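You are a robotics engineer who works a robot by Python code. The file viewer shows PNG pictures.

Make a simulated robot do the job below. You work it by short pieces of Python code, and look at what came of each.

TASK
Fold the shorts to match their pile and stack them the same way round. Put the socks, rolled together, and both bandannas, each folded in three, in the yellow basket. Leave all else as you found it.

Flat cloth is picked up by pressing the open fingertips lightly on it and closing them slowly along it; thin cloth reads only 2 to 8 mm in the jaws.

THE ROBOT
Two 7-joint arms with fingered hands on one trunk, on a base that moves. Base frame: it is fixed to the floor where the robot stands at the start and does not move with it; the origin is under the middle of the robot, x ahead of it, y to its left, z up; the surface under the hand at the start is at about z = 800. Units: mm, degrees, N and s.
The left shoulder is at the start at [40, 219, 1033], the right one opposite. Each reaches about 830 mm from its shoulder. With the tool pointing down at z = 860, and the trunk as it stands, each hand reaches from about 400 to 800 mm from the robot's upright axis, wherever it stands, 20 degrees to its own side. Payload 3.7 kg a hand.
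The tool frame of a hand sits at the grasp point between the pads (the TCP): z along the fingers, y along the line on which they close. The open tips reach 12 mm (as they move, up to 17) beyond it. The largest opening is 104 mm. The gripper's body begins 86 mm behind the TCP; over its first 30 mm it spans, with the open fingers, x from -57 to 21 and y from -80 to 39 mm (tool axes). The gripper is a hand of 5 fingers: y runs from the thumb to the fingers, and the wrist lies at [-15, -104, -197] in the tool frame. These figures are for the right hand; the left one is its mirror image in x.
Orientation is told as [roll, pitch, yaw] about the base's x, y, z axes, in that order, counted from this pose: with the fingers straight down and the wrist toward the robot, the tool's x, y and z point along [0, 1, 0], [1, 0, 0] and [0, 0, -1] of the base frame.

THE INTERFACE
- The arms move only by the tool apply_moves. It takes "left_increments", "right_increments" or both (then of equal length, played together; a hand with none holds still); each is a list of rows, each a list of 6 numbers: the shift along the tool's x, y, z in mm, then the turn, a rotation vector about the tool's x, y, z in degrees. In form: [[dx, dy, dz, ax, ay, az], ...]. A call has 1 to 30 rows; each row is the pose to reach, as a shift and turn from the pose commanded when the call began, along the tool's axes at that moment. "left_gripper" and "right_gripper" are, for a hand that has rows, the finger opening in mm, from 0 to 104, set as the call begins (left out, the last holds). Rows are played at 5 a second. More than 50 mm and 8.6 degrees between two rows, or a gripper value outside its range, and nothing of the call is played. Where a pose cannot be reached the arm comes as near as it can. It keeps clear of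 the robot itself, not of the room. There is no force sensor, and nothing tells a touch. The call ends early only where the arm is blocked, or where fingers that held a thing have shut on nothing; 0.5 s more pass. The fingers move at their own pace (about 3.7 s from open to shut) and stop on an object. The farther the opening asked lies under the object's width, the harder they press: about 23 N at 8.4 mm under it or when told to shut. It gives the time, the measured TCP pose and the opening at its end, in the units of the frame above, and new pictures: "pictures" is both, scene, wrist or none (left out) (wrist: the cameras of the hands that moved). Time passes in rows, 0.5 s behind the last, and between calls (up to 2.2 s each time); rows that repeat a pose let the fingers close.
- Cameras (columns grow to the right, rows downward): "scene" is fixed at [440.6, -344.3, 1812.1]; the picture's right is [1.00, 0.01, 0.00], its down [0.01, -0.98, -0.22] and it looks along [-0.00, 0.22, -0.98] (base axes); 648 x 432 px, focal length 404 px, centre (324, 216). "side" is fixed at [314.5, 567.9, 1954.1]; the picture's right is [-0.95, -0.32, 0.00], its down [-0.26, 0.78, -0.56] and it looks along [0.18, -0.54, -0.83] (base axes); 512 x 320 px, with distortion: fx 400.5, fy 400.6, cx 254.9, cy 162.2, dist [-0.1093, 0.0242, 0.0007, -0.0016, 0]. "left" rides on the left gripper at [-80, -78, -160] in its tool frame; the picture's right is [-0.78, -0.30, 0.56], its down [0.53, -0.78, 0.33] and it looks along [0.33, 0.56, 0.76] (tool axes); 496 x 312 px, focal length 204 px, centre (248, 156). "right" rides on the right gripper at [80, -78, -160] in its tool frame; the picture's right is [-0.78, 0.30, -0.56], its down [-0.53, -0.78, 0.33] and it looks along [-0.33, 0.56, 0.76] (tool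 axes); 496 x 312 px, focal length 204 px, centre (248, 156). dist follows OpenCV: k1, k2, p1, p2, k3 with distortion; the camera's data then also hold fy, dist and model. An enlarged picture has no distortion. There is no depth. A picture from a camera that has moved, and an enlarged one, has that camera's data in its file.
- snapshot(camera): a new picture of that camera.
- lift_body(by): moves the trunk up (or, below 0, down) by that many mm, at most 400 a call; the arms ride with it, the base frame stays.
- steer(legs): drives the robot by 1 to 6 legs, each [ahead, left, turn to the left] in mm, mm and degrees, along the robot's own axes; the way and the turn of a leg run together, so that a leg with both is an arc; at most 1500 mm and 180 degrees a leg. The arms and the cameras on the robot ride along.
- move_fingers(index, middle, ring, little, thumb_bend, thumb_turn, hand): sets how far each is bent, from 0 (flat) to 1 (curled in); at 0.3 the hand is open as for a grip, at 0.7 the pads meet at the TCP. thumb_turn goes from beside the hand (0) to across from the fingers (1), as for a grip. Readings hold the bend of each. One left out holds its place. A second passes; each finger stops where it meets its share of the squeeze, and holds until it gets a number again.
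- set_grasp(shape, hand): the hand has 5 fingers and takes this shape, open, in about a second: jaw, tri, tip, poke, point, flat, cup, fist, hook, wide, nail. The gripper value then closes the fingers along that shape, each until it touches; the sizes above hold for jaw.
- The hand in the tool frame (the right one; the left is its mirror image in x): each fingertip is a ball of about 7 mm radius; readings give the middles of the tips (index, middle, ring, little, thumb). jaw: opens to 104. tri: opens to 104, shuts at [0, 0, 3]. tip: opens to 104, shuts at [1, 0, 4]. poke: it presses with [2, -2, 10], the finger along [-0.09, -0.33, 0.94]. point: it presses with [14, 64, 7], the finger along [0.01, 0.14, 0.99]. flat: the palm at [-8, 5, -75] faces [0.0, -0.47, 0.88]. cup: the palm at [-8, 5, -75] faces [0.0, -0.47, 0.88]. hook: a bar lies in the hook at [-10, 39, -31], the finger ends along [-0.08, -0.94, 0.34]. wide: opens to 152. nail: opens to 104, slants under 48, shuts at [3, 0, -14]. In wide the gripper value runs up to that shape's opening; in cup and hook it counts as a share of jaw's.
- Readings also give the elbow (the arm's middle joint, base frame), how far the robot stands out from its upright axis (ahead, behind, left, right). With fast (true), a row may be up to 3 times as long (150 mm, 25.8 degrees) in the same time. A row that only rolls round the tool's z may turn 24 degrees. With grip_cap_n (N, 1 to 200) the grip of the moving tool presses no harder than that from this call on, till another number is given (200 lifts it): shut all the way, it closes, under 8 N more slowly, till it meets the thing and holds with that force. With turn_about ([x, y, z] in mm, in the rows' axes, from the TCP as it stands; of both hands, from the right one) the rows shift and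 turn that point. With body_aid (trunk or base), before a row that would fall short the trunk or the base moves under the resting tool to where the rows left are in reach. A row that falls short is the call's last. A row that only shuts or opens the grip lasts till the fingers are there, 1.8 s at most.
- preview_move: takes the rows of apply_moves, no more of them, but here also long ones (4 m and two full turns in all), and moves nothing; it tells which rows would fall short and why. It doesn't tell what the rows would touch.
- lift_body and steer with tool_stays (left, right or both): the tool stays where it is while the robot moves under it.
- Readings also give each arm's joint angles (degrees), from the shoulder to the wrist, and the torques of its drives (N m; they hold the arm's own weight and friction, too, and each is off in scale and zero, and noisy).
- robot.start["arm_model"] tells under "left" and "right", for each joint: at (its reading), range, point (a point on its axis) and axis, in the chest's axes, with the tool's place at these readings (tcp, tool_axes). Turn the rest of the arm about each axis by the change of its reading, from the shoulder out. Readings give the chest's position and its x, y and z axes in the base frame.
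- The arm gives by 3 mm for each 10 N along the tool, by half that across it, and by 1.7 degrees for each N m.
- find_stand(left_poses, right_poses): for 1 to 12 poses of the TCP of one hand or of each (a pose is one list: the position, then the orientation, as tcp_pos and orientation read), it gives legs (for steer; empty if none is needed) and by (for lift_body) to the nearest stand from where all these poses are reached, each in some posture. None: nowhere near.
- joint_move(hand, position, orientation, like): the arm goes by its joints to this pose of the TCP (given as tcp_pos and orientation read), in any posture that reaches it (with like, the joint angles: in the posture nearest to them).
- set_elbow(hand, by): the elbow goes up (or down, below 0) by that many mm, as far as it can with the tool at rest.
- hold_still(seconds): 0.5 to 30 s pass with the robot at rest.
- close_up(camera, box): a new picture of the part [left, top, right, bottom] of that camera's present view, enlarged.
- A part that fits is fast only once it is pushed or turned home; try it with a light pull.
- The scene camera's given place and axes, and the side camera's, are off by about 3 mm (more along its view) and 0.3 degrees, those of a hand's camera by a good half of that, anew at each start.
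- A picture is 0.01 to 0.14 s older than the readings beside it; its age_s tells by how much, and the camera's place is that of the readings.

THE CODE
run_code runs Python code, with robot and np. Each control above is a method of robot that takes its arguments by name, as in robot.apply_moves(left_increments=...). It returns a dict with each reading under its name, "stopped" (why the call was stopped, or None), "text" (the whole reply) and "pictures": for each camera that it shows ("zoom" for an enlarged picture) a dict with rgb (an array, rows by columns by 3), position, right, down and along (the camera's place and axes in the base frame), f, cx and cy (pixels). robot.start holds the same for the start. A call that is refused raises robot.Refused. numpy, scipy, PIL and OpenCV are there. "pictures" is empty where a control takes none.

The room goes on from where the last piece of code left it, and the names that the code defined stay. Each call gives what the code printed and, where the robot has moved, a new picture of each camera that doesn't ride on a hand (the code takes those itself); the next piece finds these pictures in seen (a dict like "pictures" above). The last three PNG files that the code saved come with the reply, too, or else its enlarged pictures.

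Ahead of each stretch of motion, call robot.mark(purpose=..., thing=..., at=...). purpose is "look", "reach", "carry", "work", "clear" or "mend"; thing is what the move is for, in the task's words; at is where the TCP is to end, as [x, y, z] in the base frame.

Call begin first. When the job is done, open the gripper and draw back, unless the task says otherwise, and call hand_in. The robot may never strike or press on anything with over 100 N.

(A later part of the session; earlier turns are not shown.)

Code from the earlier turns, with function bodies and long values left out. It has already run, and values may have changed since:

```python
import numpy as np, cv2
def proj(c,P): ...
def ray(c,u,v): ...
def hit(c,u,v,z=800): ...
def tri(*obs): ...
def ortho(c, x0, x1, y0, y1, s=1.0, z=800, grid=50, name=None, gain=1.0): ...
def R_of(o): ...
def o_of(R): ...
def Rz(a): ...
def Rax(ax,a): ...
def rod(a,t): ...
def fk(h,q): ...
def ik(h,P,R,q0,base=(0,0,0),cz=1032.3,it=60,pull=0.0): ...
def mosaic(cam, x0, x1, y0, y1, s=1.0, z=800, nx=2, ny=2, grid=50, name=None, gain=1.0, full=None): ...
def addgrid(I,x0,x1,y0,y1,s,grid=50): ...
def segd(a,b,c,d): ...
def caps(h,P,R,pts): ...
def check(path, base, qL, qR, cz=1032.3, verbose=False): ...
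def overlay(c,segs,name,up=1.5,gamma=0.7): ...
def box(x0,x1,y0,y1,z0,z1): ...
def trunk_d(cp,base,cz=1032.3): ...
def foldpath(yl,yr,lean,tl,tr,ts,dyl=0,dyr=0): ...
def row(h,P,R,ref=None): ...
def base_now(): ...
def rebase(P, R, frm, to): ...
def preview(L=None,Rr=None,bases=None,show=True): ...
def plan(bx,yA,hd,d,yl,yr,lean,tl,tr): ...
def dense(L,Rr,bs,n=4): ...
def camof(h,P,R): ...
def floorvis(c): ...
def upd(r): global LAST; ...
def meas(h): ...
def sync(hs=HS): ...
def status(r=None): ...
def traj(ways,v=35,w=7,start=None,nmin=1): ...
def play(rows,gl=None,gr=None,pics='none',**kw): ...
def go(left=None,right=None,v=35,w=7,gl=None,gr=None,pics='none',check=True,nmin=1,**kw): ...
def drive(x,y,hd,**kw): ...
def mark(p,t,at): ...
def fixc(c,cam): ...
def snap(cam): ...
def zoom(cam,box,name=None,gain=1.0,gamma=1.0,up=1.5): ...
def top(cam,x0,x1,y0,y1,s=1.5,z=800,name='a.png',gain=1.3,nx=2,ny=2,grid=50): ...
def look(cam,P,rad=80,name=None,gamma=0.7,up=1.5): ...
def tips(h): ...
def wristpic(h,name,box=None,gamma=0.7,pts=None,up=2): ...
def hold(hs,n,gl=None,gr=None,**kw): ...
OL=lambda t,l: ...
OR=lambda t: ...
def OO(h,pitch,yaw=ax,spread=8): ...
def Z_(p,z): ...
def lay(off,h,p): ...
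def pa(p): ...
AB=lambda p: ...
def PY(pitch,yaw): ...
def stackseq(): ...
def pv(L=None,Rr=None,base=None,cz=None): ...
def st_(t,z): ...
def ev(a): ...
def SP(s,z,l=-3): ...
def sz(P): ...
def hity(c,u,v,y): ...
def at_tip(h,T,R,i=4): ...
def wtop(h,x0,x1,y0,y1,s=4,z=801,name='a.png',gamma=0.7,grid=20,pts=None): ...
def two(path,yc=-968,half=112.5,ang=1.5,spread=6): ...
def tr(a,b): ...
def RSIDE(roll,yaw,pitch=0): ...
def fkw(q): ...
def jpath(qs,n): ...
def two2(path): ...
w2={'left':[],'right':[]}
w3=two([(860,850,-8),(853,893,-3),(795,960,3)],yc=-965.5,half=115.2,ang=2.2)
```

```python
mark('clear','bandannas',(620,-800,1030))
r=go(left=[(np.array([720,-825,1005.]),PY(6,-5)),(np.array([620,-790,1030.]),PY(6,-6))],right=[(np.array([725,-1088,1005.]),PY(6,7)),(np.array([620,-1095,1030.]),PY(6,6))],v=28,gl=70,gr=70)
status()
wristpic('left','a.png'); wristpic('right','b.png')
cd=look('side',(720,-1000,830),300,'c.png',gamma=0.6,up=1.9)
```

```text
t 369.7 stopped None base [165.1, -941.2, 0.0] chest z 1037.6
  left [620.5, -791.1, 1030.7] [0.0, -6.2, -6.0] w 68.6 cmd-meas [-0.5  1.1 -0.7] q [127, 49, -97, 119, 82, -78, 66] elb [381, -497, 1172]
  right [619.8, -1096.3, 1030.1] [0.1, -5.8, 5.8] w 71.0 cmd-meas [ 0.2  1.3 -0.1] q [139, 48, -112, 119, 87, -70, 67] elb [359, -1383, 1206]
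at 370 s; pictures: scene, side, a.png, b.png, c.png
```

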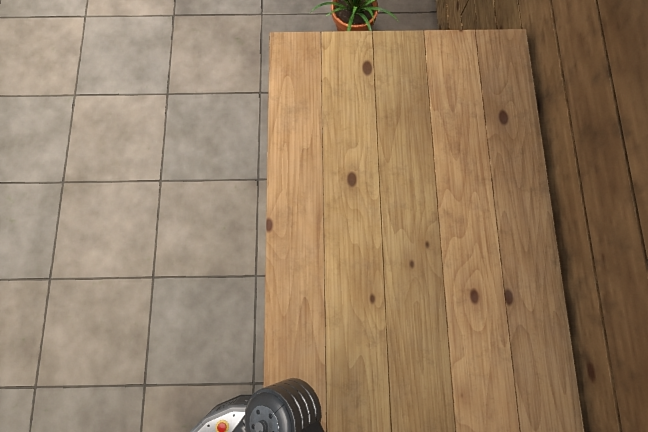

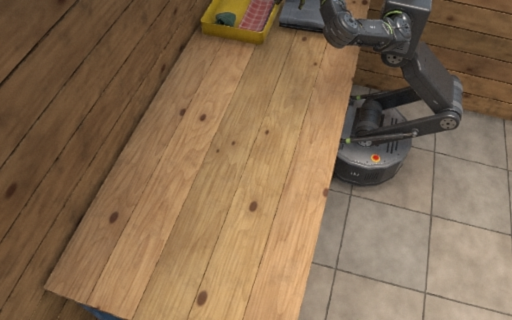

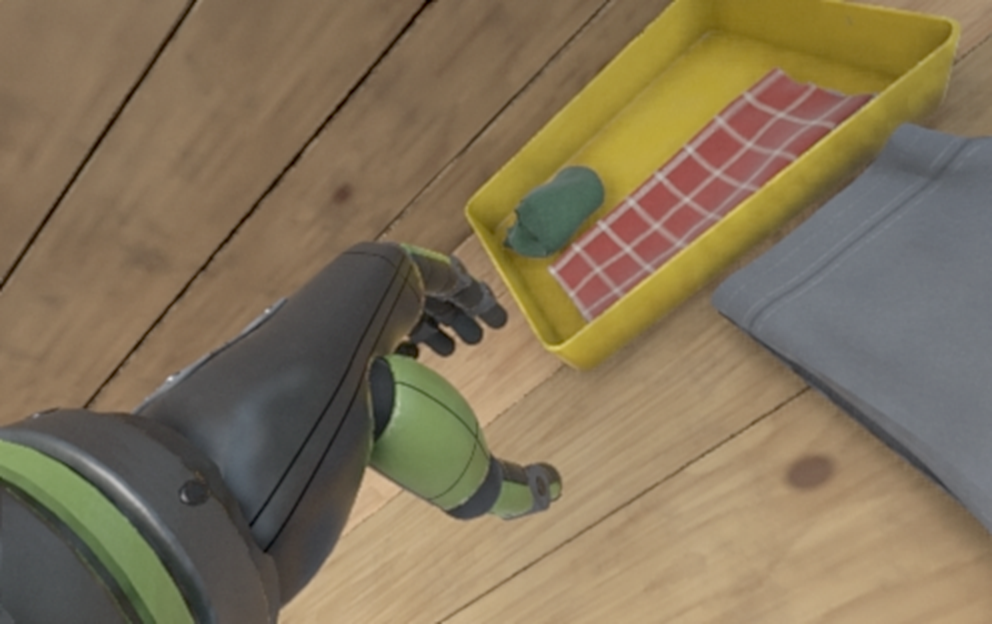

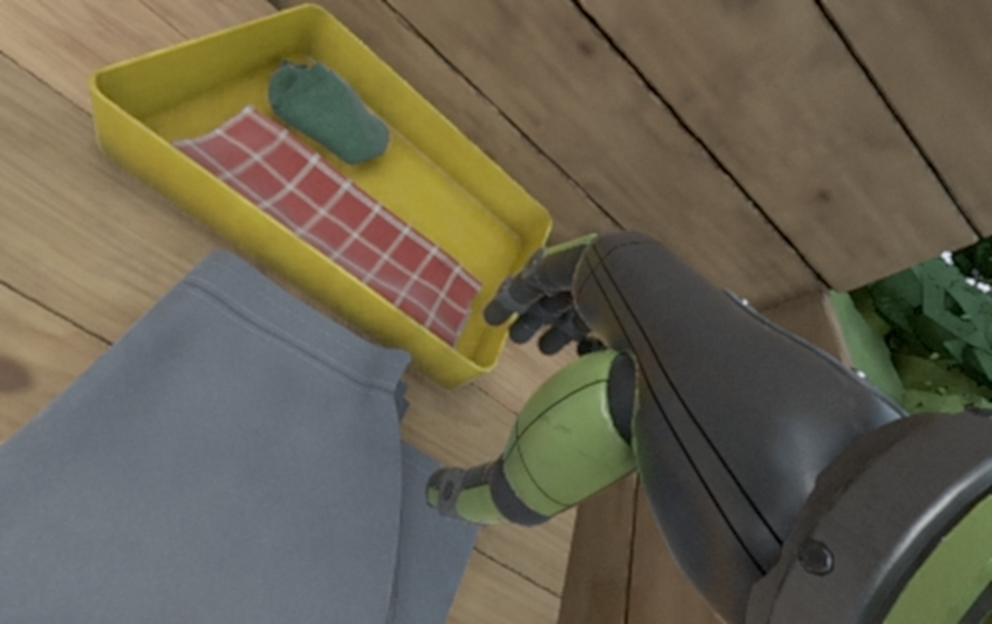

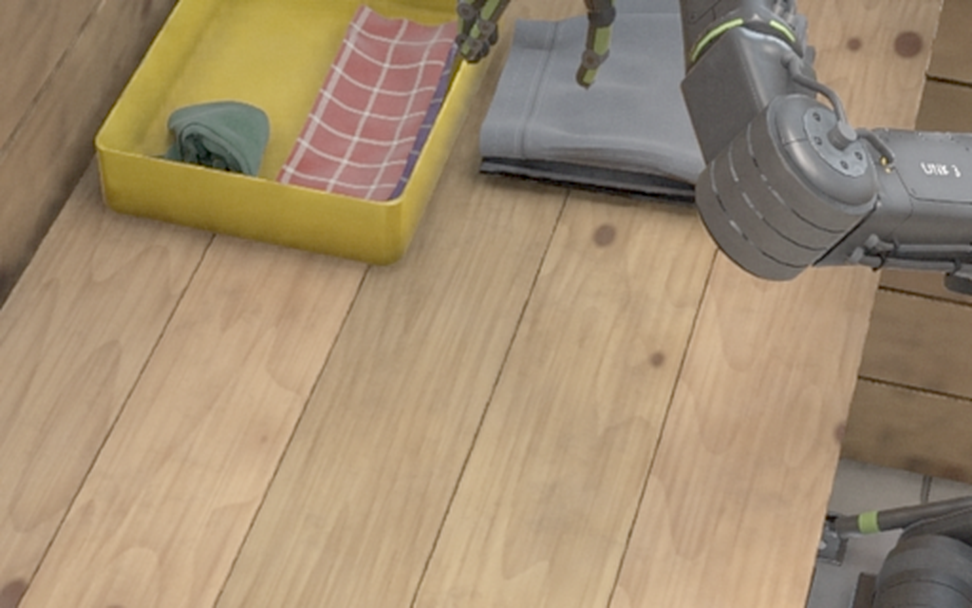

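Request:
hand_in()

```text
Handed in.
```

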